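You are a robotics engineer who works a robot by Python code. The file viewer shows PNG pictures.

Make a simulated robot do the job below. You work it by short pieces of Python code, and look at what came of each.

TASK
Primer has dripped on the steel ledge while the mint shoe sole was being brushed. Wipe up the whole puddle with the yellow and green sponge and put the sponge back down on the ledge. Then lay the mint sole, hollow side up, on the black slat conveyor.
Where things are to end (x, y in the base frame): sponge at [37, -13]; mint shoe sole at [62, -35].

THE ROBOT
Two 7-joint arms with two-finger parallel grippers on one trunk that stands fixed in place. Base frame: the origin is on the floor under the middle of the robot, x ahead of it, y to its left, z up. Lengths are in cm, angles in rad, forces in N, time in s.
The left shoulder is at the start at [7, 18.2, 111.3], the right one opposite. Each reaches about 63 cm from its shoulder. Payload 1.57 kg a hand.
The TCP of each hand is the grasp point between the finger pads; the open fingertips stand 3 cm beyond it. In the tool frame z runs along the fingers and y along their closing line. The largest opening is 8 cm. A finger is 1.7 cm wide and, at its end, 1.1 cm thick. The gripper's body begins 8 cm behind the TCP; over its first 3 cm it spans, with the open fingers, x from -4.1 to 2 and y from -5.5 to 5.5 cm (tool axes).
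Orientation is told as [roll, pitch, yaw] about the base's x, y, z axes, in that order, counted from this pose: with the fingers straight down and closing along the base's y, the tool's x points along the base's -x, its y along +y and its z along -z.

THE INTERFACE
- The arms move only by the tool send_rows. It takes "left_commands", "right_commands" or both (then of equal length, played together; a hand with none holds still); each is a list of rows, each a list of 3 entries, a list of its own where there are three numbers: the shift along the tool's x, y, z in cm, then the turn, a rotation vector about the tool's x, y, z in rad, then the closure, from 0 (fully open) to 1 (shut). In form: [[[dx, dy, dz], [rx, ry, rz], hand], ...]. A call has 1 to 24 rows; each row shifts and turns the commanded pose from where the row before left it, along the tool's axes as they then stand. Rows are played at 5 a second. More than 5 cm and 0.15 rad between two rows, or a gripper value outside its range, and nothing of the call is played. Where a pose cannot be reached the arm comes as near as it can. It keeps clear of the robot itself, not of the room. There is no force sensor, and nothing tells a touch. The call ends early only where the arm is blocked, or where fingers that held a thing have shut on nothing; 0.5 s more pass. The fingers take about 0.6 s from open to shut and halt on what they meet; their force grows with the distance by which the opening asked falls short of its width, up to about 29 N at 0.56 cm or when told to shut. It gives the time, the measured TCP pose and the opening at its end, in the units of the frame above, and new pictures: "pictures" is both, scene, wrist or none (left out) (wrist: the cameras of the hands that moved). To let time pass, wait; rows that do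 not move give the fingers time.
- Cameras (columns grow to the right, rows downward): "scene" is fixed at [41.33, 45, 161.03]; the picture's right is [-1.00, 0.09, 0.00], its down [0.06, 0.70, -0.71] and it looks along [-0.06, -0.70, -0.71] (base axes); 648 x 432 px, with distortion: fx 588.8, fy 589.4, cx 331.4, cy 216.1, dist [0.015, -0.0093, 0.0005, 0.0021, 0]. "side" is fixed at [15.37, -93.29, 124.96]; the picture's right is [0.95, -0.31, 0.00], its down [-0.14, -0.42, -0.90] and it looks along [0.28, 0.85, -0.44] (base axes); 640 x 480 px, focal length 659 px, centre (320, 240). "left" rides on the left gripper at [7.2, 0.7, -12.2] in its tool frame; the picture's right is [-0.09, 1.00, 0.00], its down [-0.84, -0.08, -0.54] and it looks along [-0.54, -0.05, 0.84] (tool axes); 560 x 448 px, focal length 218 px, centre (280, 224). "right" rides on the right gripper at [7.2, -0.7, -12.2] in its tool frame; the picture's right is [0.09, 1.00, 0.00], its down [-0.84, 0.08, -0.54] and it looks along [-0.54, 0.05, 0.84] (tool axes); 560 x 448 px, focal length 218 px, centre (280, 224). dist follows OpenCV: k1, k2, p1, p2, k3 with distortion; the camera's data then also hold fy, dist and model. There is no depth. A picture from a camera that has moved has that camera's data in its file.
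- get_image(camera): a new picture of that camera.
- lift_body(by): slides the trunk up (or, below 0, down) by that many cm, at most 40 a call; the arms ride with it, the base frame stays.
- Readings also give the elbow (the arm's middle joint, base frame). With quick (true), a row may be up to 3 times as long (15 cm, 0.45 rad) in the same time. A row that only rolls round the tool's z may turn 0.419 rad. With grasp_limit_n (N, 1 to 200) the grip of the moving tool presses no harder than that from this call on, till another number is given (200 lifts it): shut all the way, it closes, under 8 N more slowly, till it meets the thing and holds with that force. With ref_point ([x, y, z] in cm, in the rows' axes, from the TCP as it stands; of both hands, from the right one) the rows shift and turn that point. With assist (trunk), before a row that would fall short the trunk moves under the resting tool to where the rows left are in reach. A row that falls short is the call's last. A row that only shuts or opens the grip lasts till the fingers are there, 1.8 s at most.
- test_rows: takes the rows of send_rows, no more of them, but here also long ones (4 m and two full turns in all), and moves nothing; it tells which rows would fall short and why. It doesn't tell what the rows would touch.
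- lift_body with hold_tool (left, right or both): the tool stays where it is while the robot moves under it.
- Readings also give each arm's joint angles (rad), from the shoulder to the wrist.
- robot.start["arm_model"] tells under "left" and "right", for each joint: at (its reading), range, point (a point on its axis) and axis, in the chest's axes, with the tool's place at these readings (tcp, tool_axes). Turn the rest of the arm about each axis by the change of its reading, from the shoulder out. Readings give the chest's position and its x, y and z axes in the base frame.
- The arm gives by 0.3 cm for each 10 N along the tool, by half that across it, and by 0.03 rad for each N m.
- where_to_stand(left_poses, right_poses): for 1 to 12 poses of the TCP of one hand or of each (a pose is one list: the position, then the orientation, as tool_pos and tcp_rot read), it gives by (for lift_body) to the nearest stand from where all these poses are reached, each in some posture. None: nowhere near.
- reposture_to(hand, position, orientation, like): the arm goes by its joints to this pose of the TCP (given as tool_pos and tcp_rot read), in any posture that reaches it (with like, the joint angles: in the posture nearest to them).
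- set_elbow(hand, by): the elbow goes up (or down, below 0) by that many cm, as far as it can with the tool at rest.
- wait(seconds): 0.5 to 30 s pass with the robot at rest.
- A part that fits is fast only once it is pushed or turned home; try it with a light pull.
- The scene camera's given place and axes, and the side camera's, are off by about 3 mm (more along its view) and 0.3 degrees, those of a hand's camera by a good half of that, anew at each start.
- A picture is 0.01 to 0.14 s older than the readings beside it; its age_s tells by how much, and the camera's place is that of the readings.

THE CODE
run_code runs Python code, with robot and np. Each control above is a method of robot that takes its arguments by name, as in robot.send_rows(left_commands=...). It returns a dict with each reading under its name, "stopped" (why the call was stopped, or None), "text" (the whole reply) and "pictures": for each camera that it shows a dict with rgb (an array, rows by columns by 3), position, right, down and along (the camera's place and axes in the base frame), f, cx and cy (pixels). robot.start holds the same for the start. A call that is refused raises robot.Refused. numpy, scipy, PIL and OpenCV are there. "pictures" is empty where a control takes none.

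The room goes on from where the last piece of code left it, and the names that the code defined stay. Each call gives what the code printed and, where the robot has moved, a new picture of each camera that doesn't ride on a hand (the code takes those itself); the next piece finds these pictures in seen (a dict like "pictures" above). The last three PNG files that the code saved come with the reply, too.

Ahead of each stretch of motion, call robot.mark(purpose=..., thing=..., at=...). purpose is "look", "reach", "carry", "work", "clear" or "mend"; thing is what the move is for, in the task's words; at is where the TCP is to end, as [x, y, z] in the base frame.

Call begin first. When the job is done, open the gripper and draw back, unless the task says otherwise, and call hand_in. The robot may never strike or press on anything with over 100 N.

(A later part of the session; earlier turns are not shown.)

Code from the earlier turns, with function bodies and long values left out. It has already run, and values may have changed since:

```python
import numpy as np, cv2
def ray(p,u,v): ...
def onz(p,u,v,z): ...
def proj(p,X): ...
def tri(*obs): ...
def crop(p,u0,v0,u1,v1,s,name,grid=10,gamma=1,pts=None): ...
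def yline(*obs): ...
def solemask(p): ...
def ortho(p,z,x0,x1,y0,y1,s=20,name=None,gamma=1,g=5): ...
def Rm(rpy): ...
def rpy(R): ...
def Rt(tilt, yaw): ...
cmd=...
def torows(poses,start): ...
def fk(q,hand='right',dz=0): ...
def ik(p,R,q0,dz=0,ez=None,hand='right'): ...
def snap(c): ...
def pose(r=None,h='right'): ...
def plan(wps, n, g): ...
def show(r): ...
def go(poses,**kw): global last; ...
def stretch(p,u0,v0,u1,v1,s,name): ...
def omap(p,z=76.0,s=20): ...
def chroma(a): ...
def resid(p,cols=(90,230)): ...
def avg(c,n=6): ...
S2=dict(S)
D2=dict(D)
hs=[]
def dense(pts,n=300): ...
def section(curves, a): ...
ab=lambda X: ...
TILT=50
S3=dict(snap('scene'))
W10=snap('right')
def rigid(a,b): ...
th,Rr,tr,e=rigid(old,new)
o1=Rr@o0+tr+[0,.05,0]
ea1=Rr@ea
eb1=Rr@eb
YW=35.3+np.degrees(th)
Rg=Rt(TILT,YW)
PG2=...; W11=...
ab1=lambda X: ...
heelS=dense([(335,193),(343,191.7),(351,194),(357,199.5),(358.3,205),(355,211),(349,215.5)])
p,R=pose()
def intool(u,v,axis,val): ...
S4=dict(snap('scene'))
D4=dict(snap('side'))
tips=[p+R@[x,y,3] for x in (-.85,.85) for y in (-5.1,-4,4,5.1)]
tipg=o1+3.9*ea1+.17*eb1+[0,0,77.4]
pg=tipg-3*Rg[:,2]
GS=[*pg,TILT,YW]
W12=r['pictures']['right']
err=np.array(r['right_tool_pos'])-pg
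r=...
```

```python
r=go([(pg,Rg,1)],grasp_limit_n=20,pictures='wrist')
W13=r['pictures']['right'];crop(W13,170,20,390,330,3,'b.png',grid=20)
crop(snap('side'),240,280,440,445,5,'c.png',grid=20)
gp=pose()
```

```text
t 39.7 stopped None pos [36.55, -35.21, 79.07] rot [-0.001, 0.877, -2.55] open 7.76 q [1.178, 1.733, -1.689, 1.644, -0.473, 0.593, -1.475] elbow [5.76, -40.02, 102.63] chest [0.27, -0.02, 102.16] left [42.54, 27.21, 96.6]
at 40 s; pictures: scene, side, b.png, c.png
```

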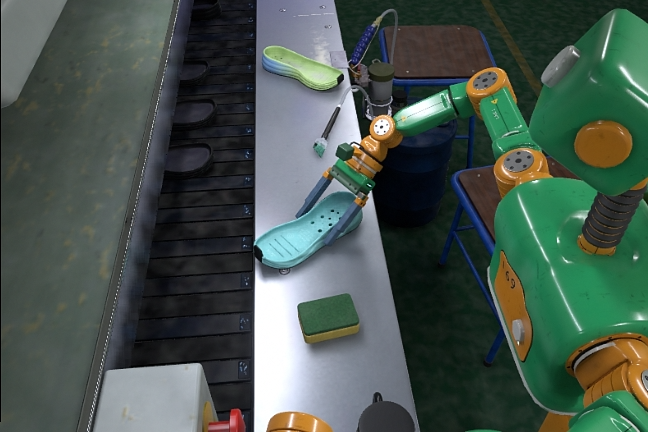

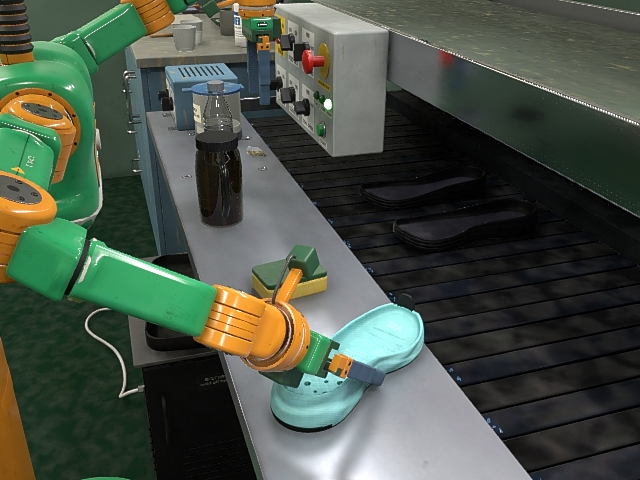

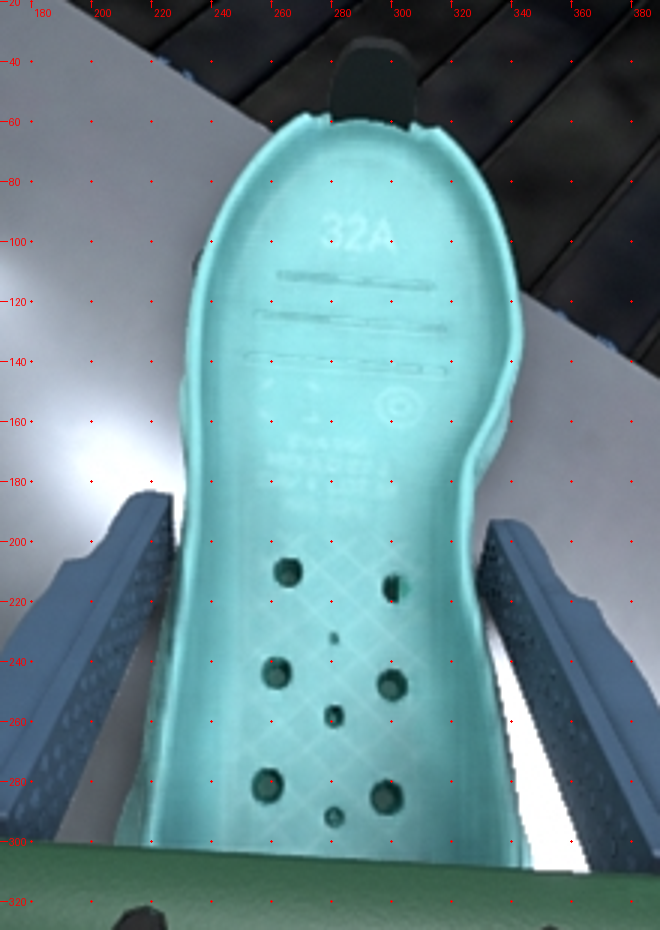

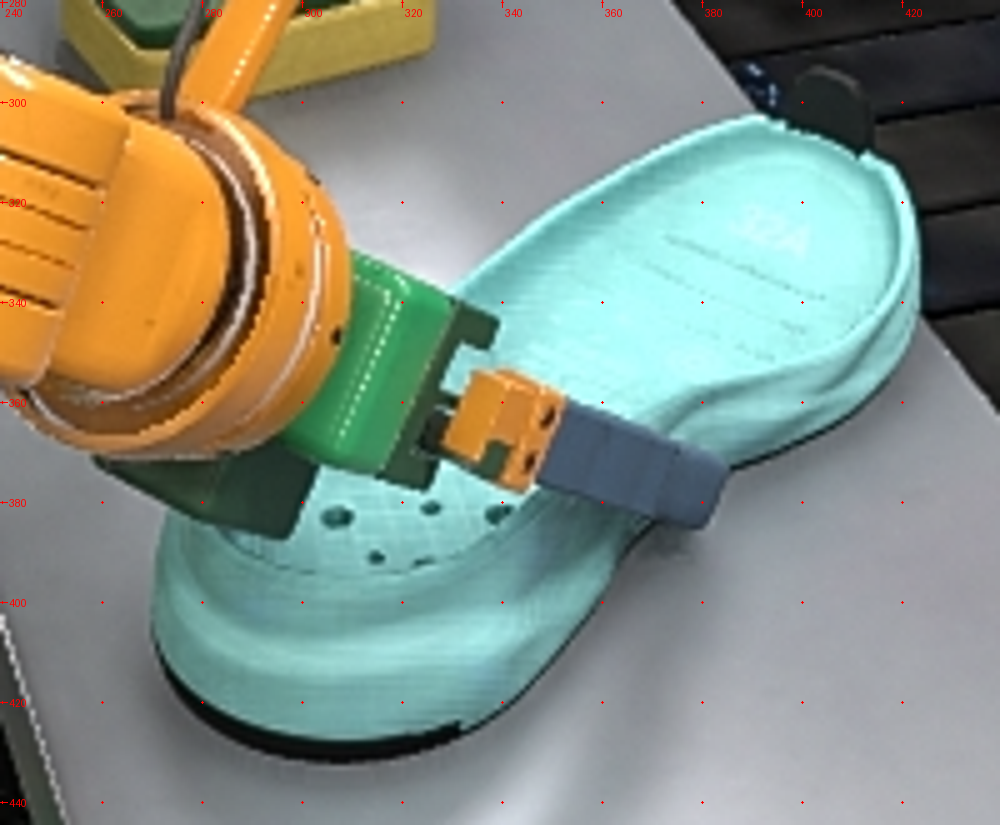

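```python
robot.mark(purpose="carry",thing="mint shoe sole",at=[60.3,-34.1,76.6])
U=[*(pg+[1.0,0,3.2]),TILT,YW-2]
r=go(plan([GS,[*(pg+[.1,0,1.6]),TILT,YW],U],4,1),pictures='wrist')
W14=r['pictures']['right'];crop(W14,170,20,390,330,3,'b.png',grid=20)
crop(snap('side'),240,250,460,445,5,'c.png',grid=20)
```

```text
t 40.9 stopped None pos [37.59, -35.22, 82.42] rot [0.0, 0.871, -2.581] open 7.76 q [1.15, 1.77, -1.522, 1.702, -0.656, 0.628, -1.215] elbow [5.2, -39.77, 103.44] chest [0.3, -0.0, 102.16] left [42.57, 27.22, 96.59]
at 41 s; pictures: scene, side, b.png, c.png
```

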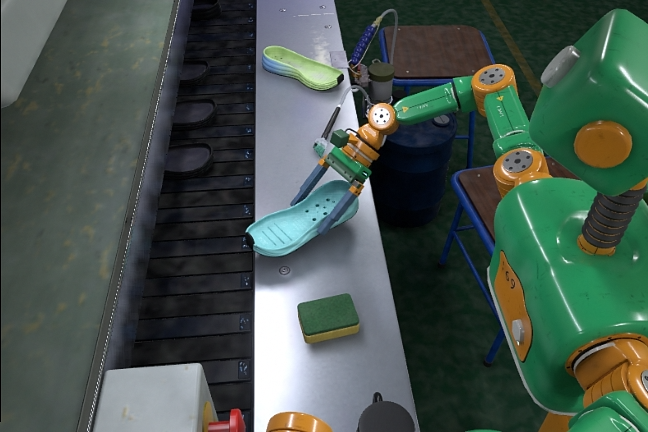

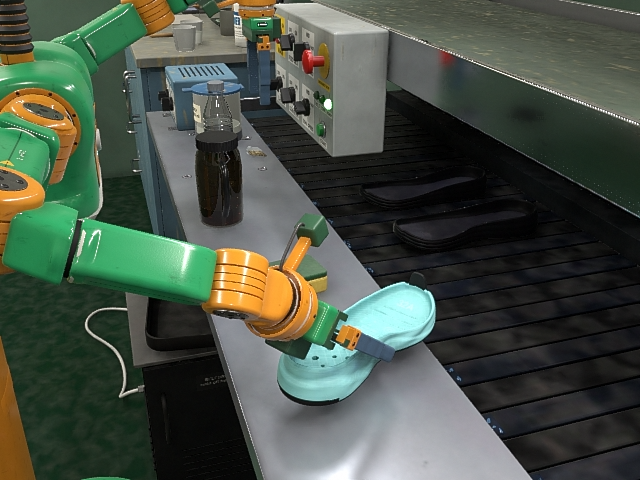

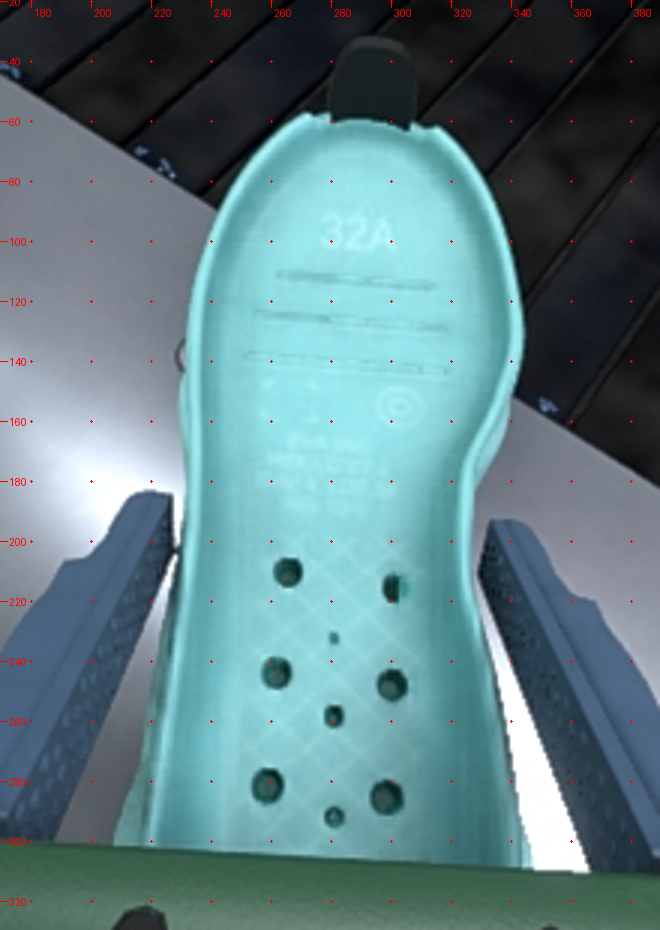

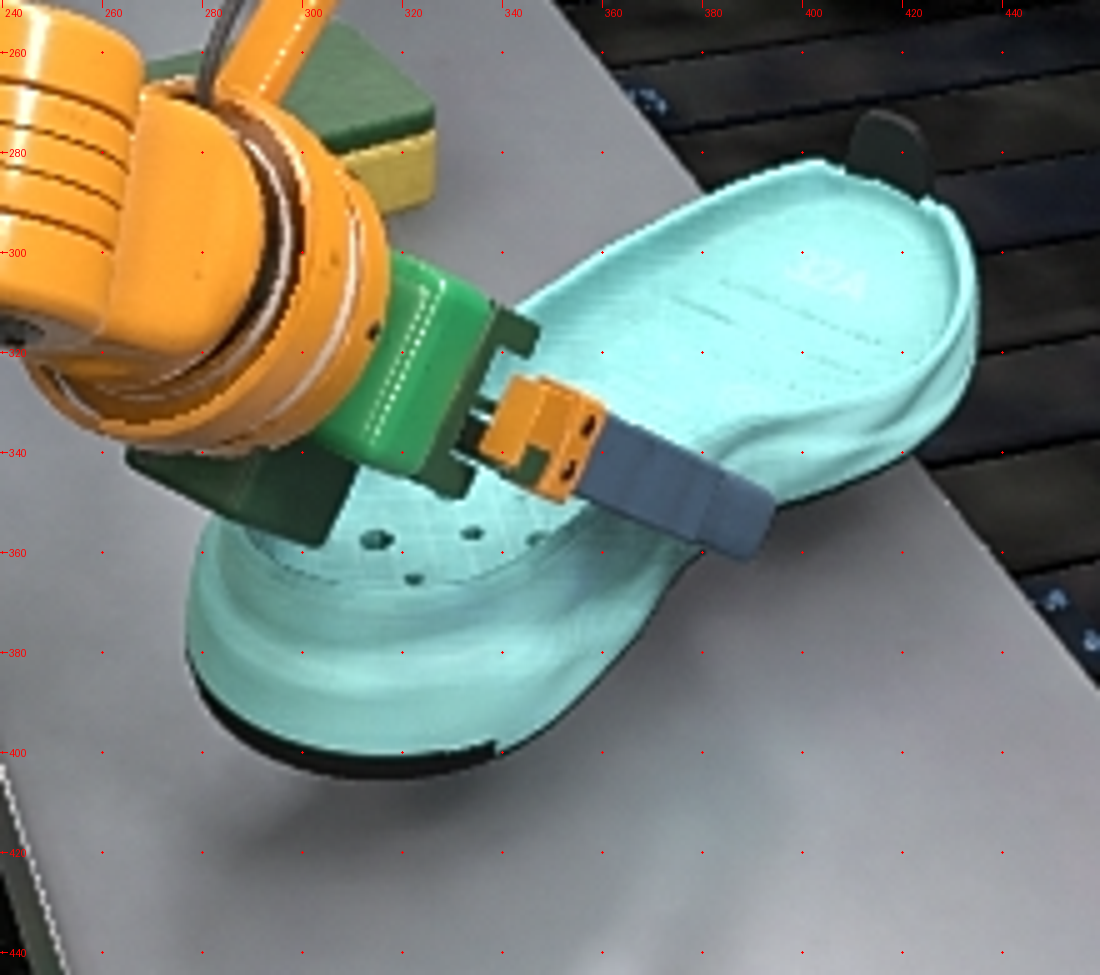

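```python
YP=-22;Rp=Rt(TILT,YP)
pp=np.array([62.55,-34.8,0])-3*Rp[:,2];pp[2]=79.07-2.5
OV=[*(pp+[0,0,3.8]),TILT,YP]
p3=plan([U,[48,-34.6,83.2,TILT,5],[*(pp+[-1.0,0,5.4]),TILT,YP+1.5],OV],15,1)
t=robot.test_rows(right_commands=torows(p3+[(pp-[0,0,.4],Rp,1)],cmd['right']))['text'];print(t,pp)
if t.startswith('every'):
    robot.mark(purpose="carry",thing="mint shoe sole",at=pp.round(1).tolist())
    r=go(p3,pictures='wrist')
    W15=r['pictures']['right'];crop(W15,60,0,500,400,3,'a.png',grid=20,gamma=.7)
    crop(snap('scene'),140,150,340,300,6,'b.png',grid=20,gamma=.7)
    crop(snap('side'),360,220,640,440,4,'c.png',grid=20,gamma=.7)
```

```text
every row is in reach [ 60.41920788 -33.9391041   76.57      ]
t 44.9 stopped None pos [60.4, -33.99, 80.47] rot [-0.003, 0.875, 2.753] open 7.76 q [1.234, 0.63, -1.244, 0.84, -2.47, 0.785, 0.85] elbow [25.34, -29.48, 96.64] chest [0.31, 0.0, 102.08] left [42.61, 27.32, 96.65]
at 45 s; pictures: scene, side, a.png, b.png, c.png
```

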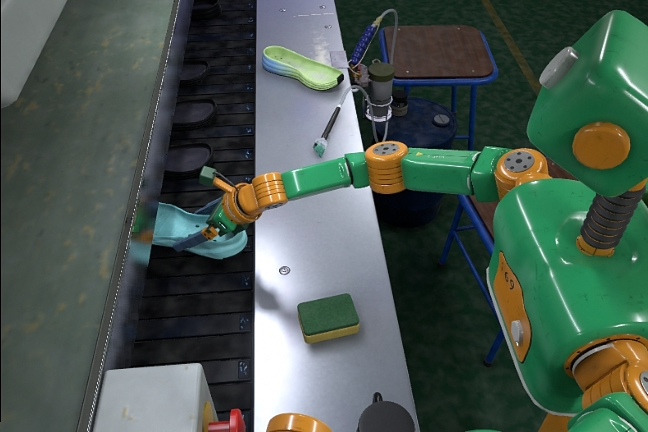

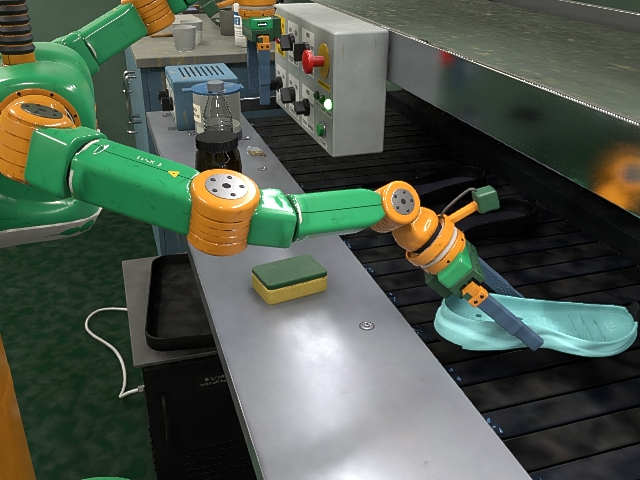

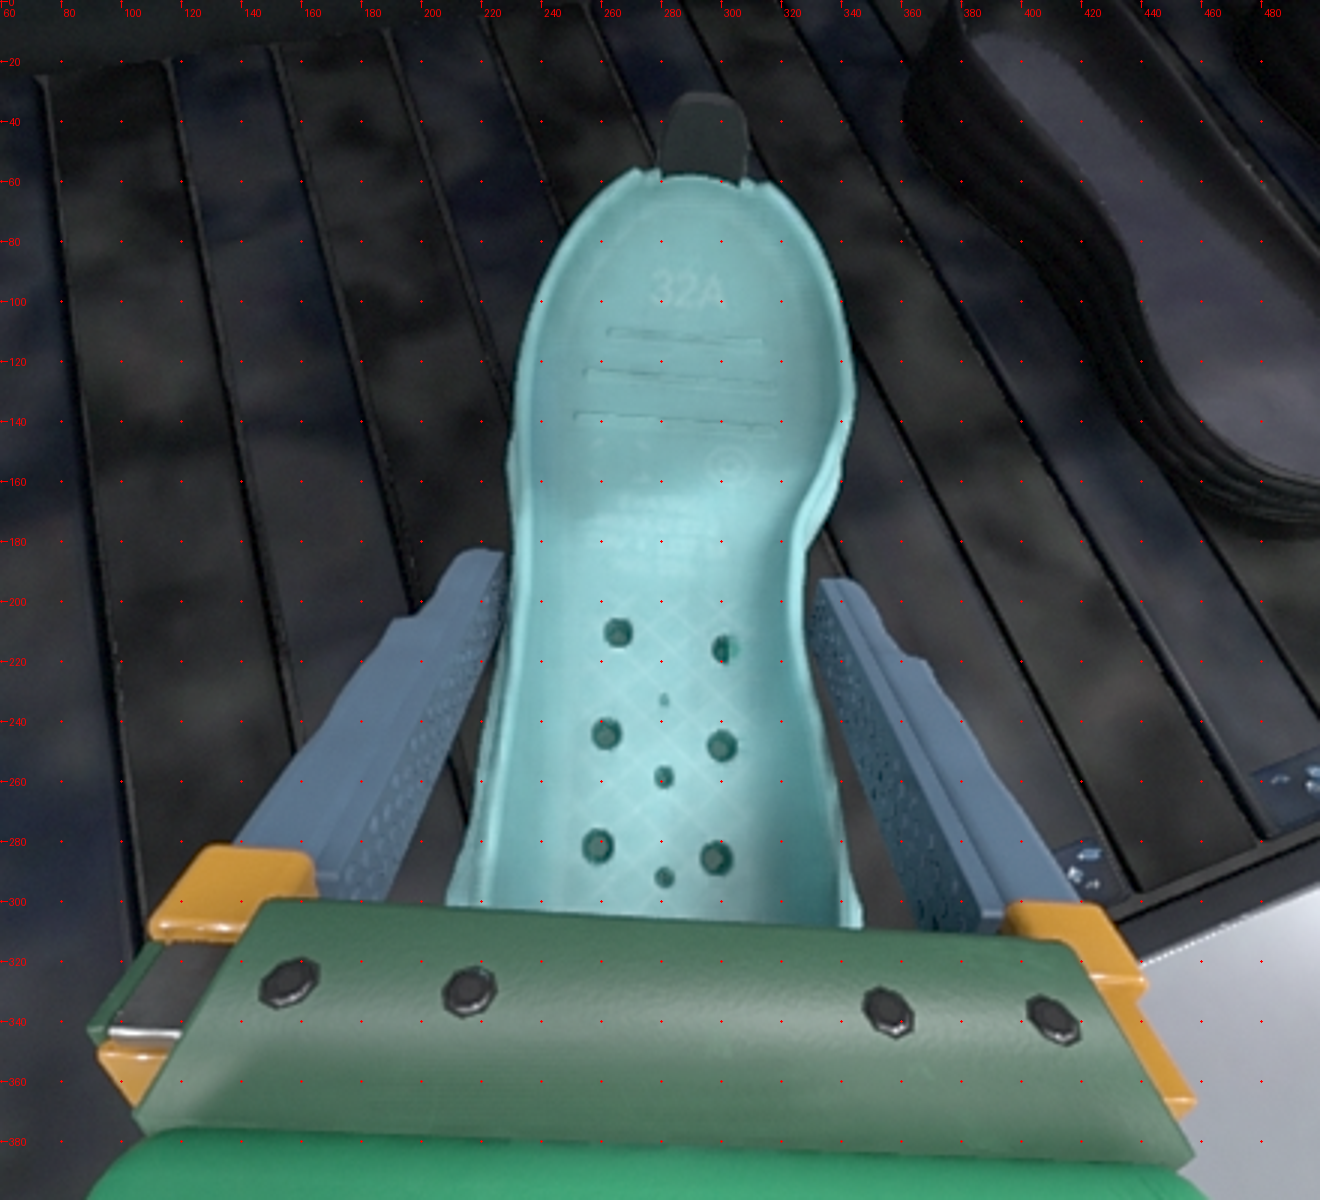

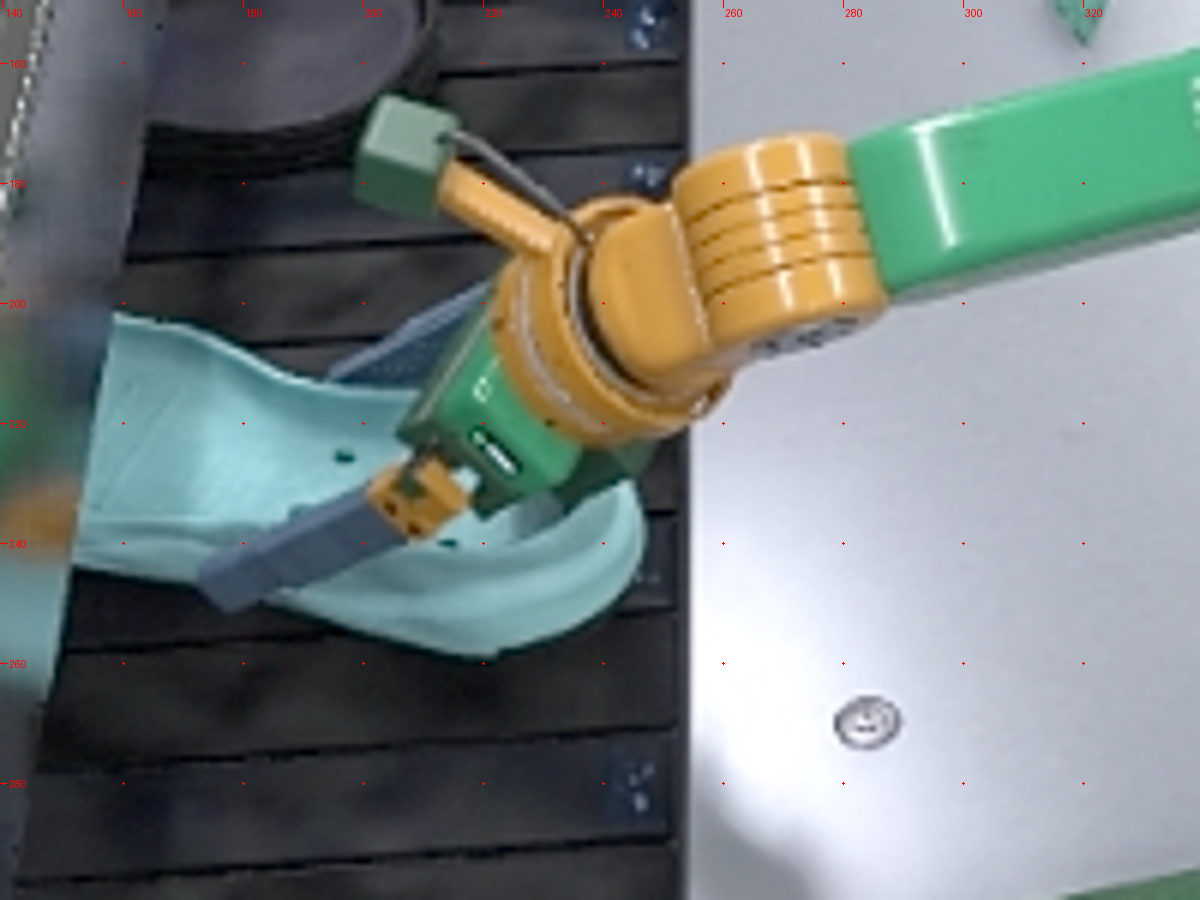

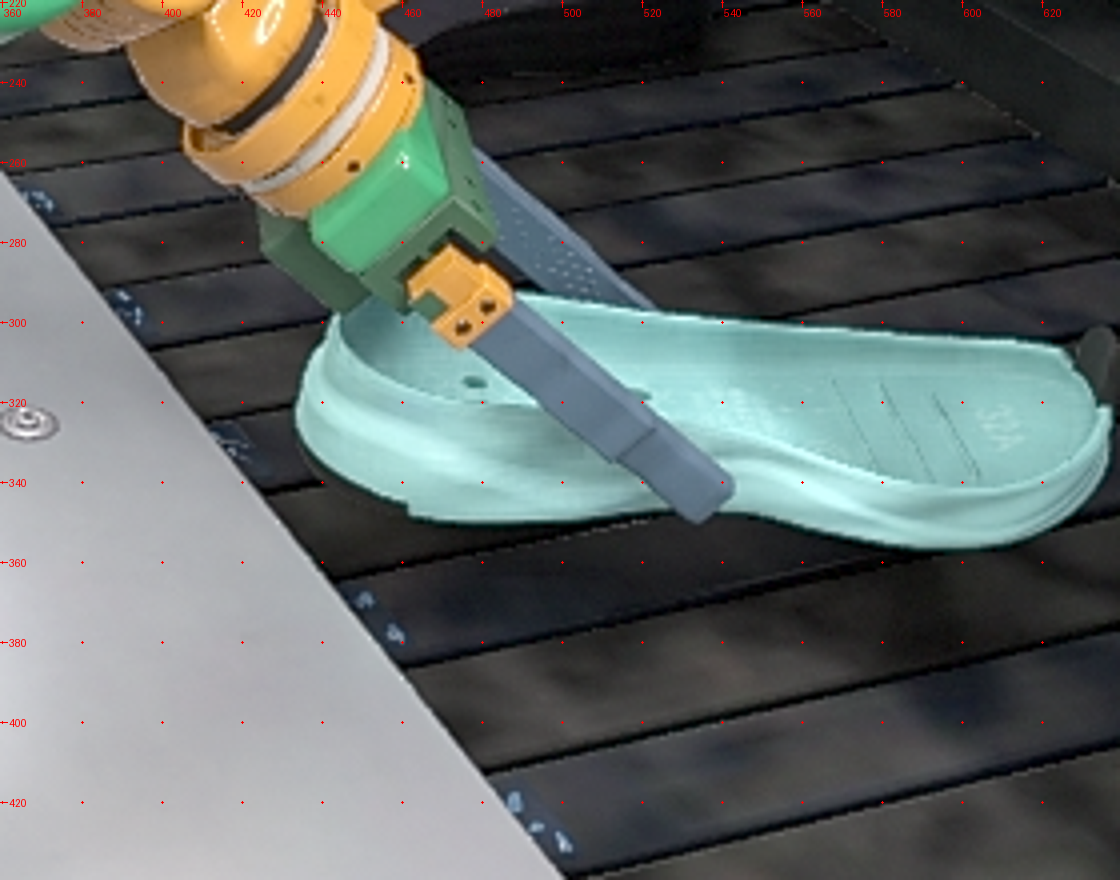

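```python
print(tri((S2,245.5,205.5),(D2,500.5,430.3),(W15,423,284.5)))
PL=[pp[0],pp[1],76.5,TILT,YP]
r=go(plan([OV,PL],7,1),pictures='wrist')
W16=r['pictures']['right'];crop(W16,60,0,500,400,3,'a.png',grid=20,gamma=.7)
crop(snap('side'),360,220,640,440,4,'c.png',grid=20,gamma=.6)
```

```text
(array([ 51.94, -45.97,  73.27]), [0.11, 0.11, 0.01])
t 46.7 stopped None pos [60.6, -34.09, 76.72] rot [-0.002, 0.88, 2.757] open 7.77 q [1.175, 0.522, -1.251, 0.616, -2.482, 0.623, 0.829] elbow [25.74, -27.31, 94.96] chest [0.23, 0.1, 102.17] left [42.5, 27.43, 96.64]
at 47 s; pictures: scene, side, a.png, c.png
```

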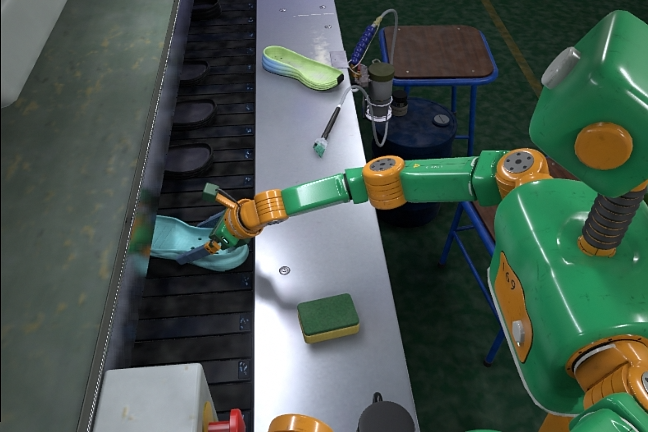

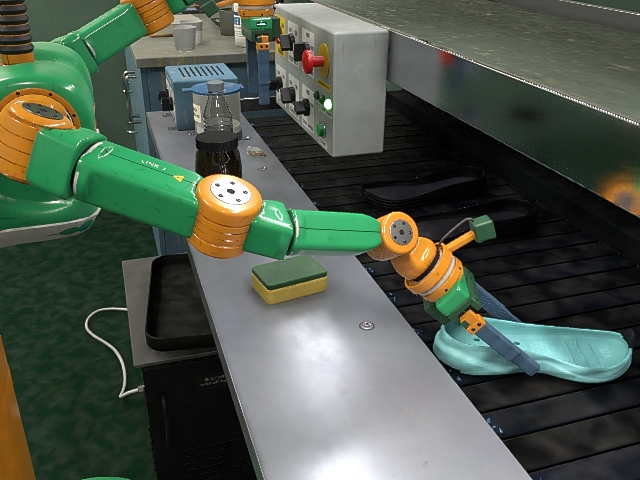

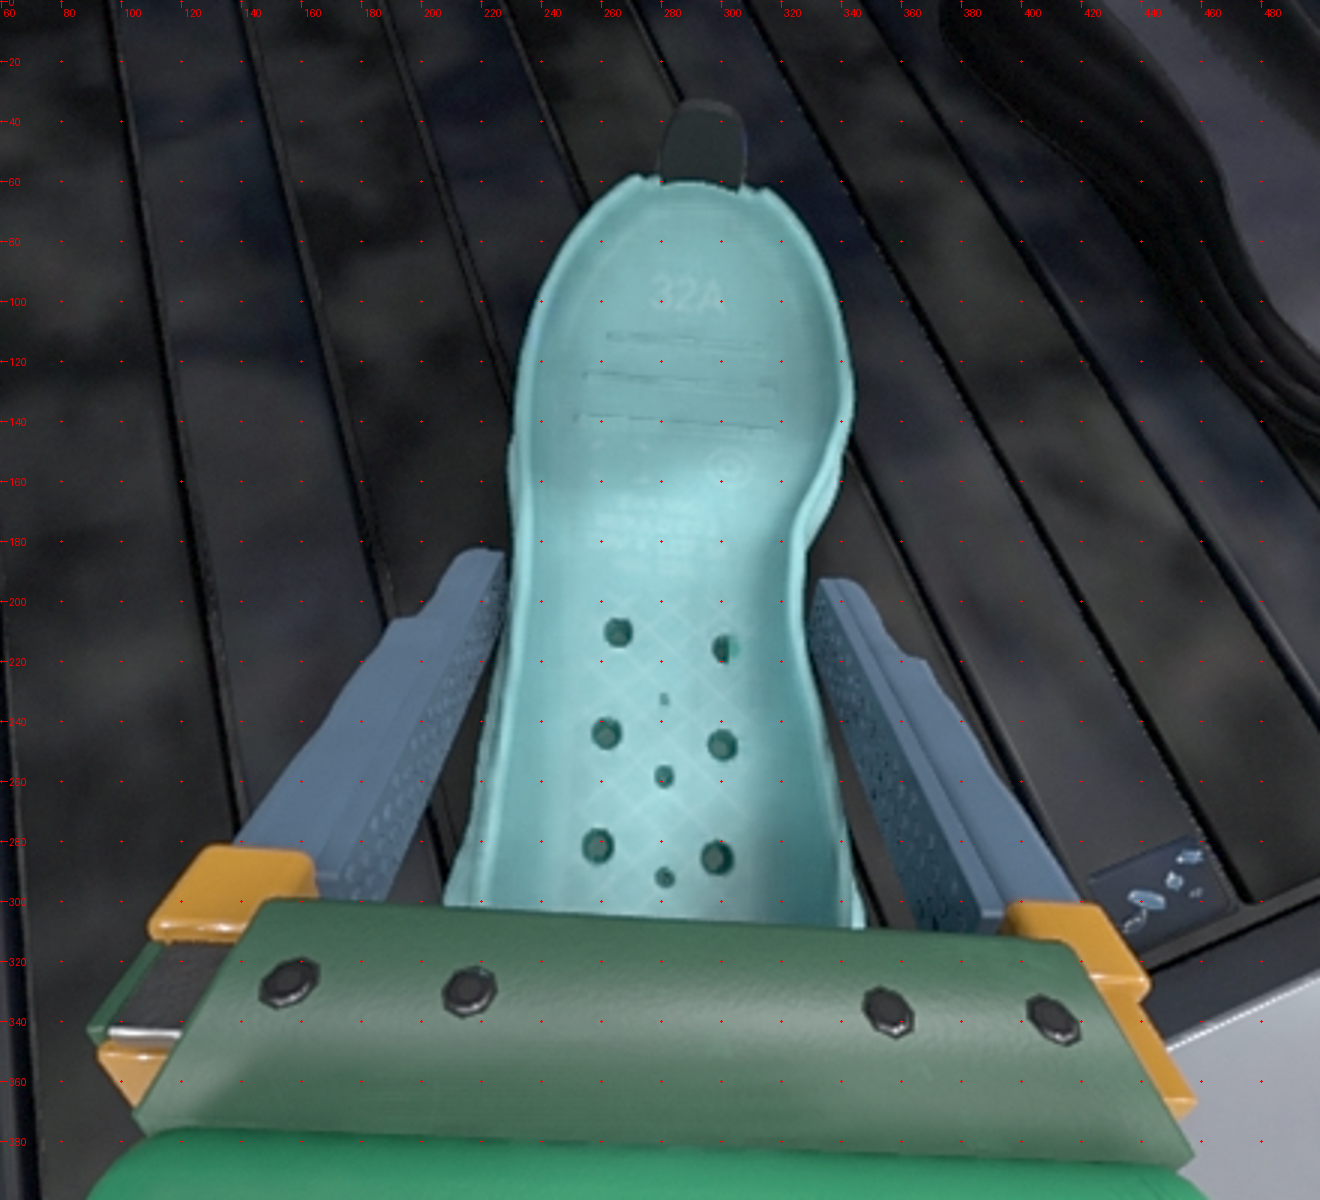

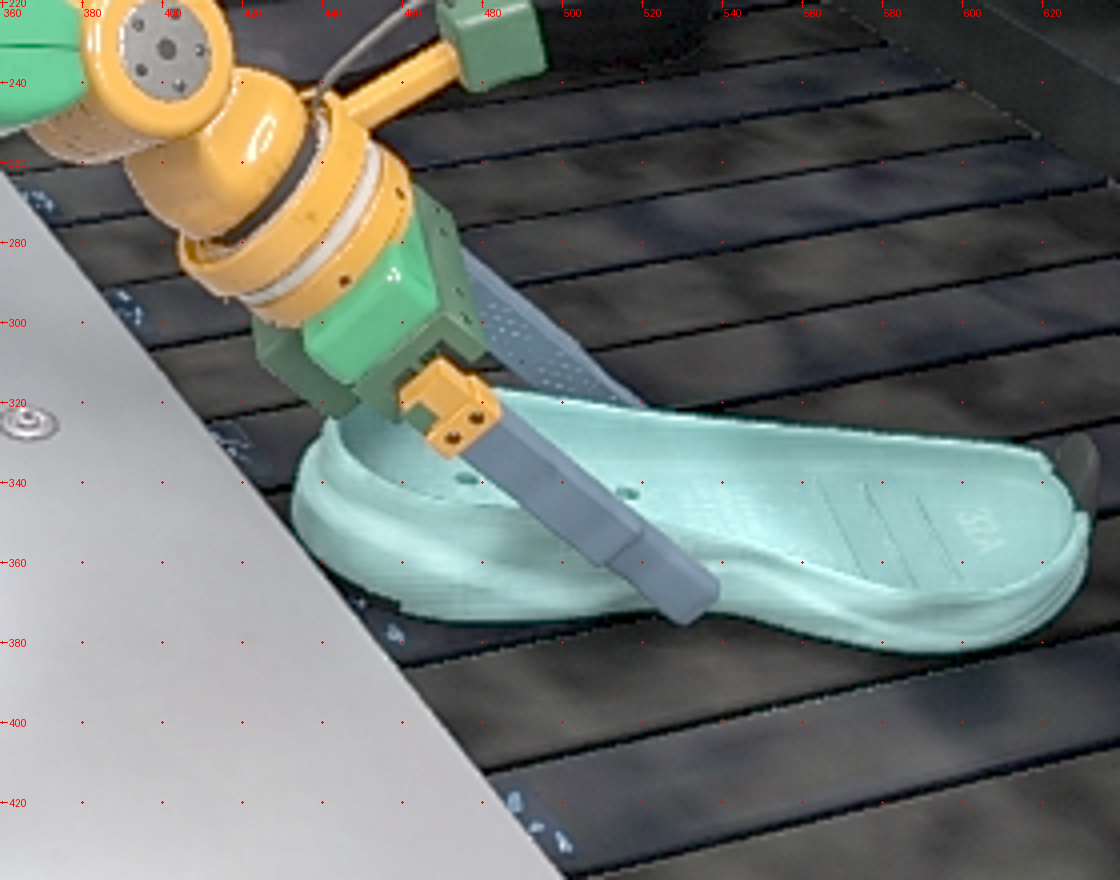

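```python
F=[46,-30,90,TILT,-14]
robot.mark(purpose="clear",thing="mint shoe sole",at=F[:3])
P0=np.array(PL[:3])
ps=[(P0,Rp,0),(P0+[0,0,.5],Rp,0),(P0+[0,0,1.4],Rp,0)]+plan([[*(P0+[0,0,1.4]),TILT,YP],[*(P0+[-.3,.1,4.2]),TILT,YP],[*(P0+[-4,1.5,8.5]),TILT,YP+1],F],9,0)
print(robot.test_rows(right_commands=torows(ps,cmd['right']))['text'])
r=go(ps,pictures='wrist')
W17=r['pictures']['right'];crop(W17,0,0,560,400,2,'a.png',grid=20,gamma=.7)
S5=dict(snap('scene'));S5['cy']-=3.5
D5=dict(snap('side'));D5['cx']-=1.2;D5['cy']-=1.0
crop(S5,140,150,400,380,5,'b.png',grid=20,pts=[[62,-35,75],[37,-13,79.1]])
crop(D5,220,220,640,440,3,'c.png',grid=20,pts=[[62,-35,75],[37,-13,79.1]])
```

```text
every row is in reach
t 50.1 stopped None pos [45.96, -30.18, 90.06] rot [-0.007, 0.87, 2.888] open 7.98 q [1.223, 1.311, -1.108, 2.119, -2.337, 1.274, 1.094] elbow [14.53, -38.68, 100.59] chest [0.2, -0.06, 102.12] left [42.65, 27.34, 96.67]
at 50 s; pictures: scene, side, a.png, b.png, c.png
```

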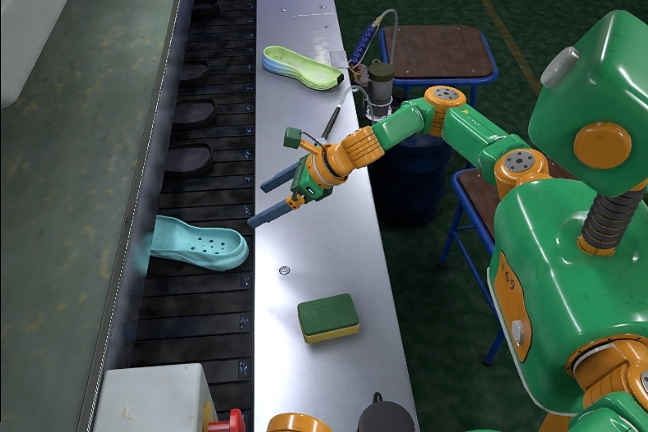

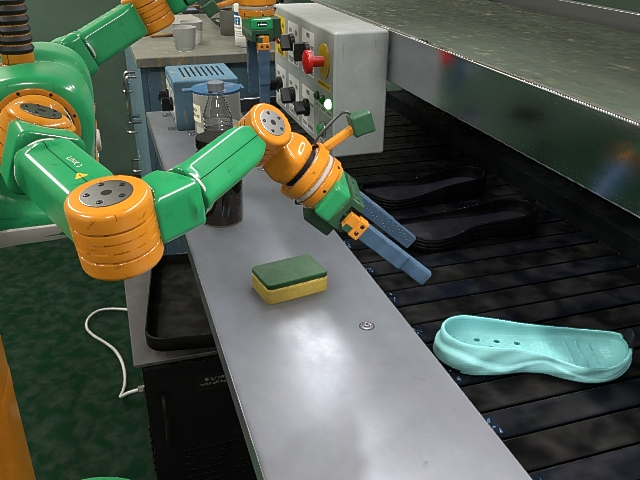

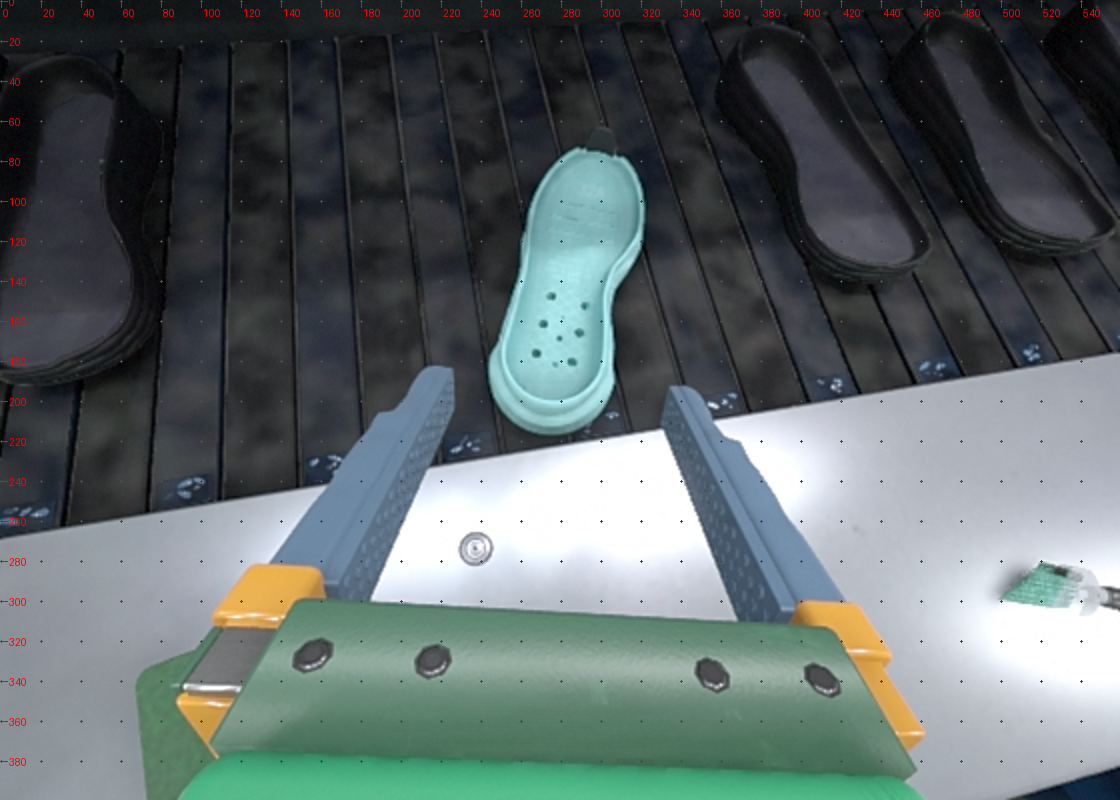

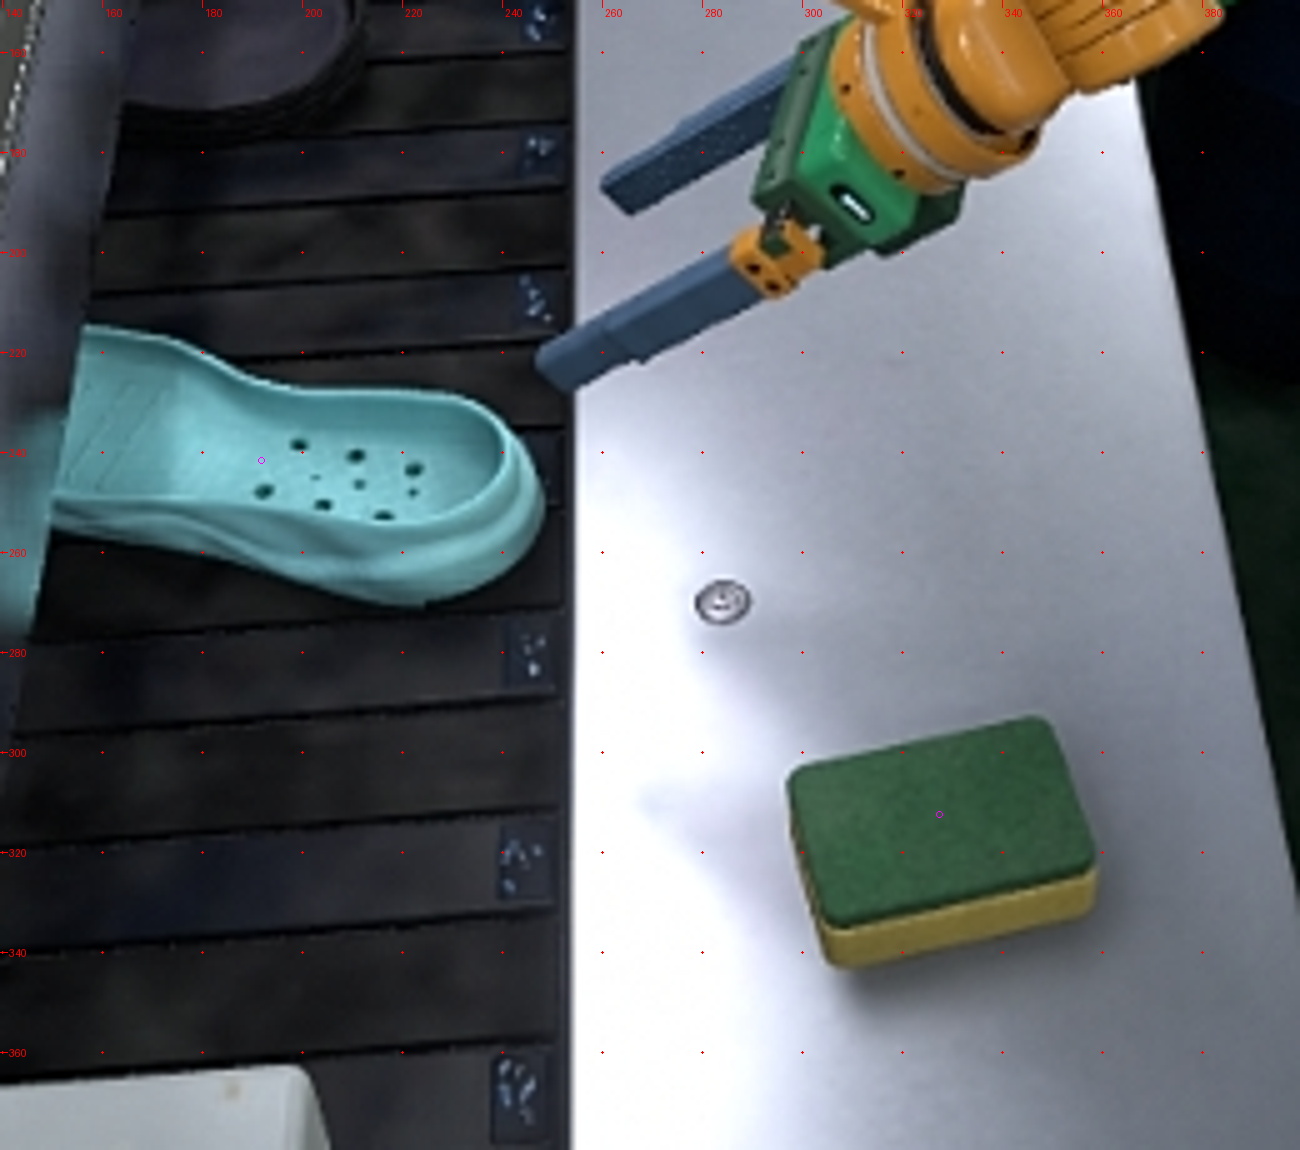

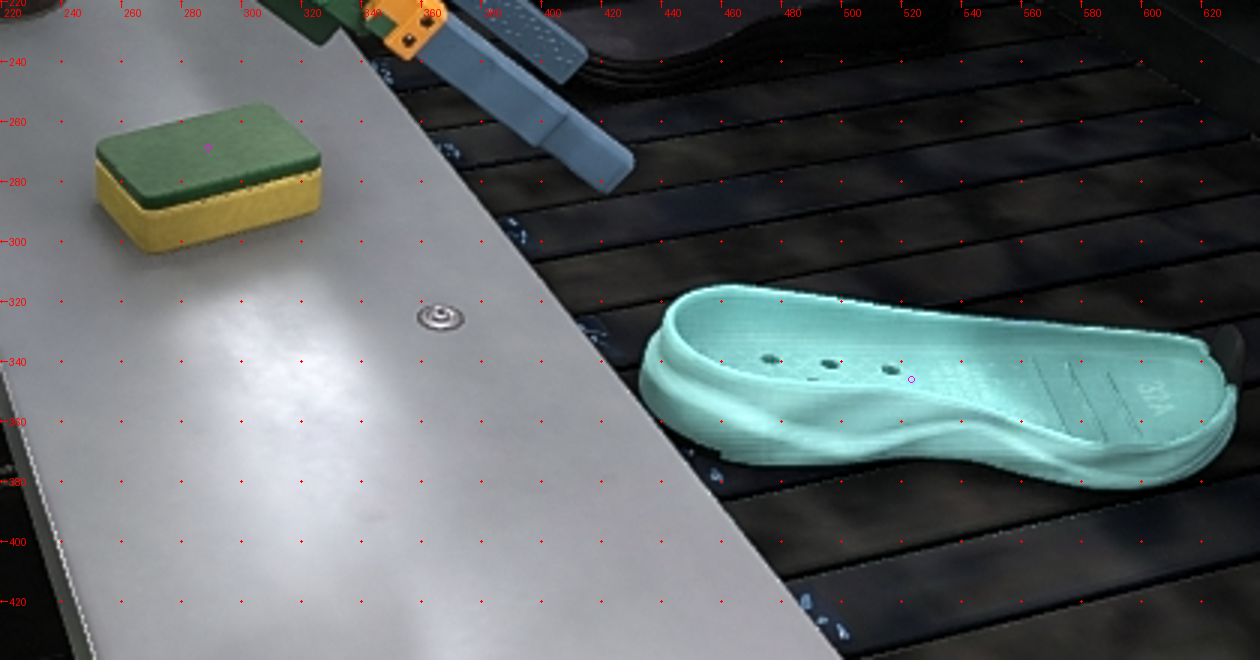

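Request:
hand_in()

```text
Handed in.
```

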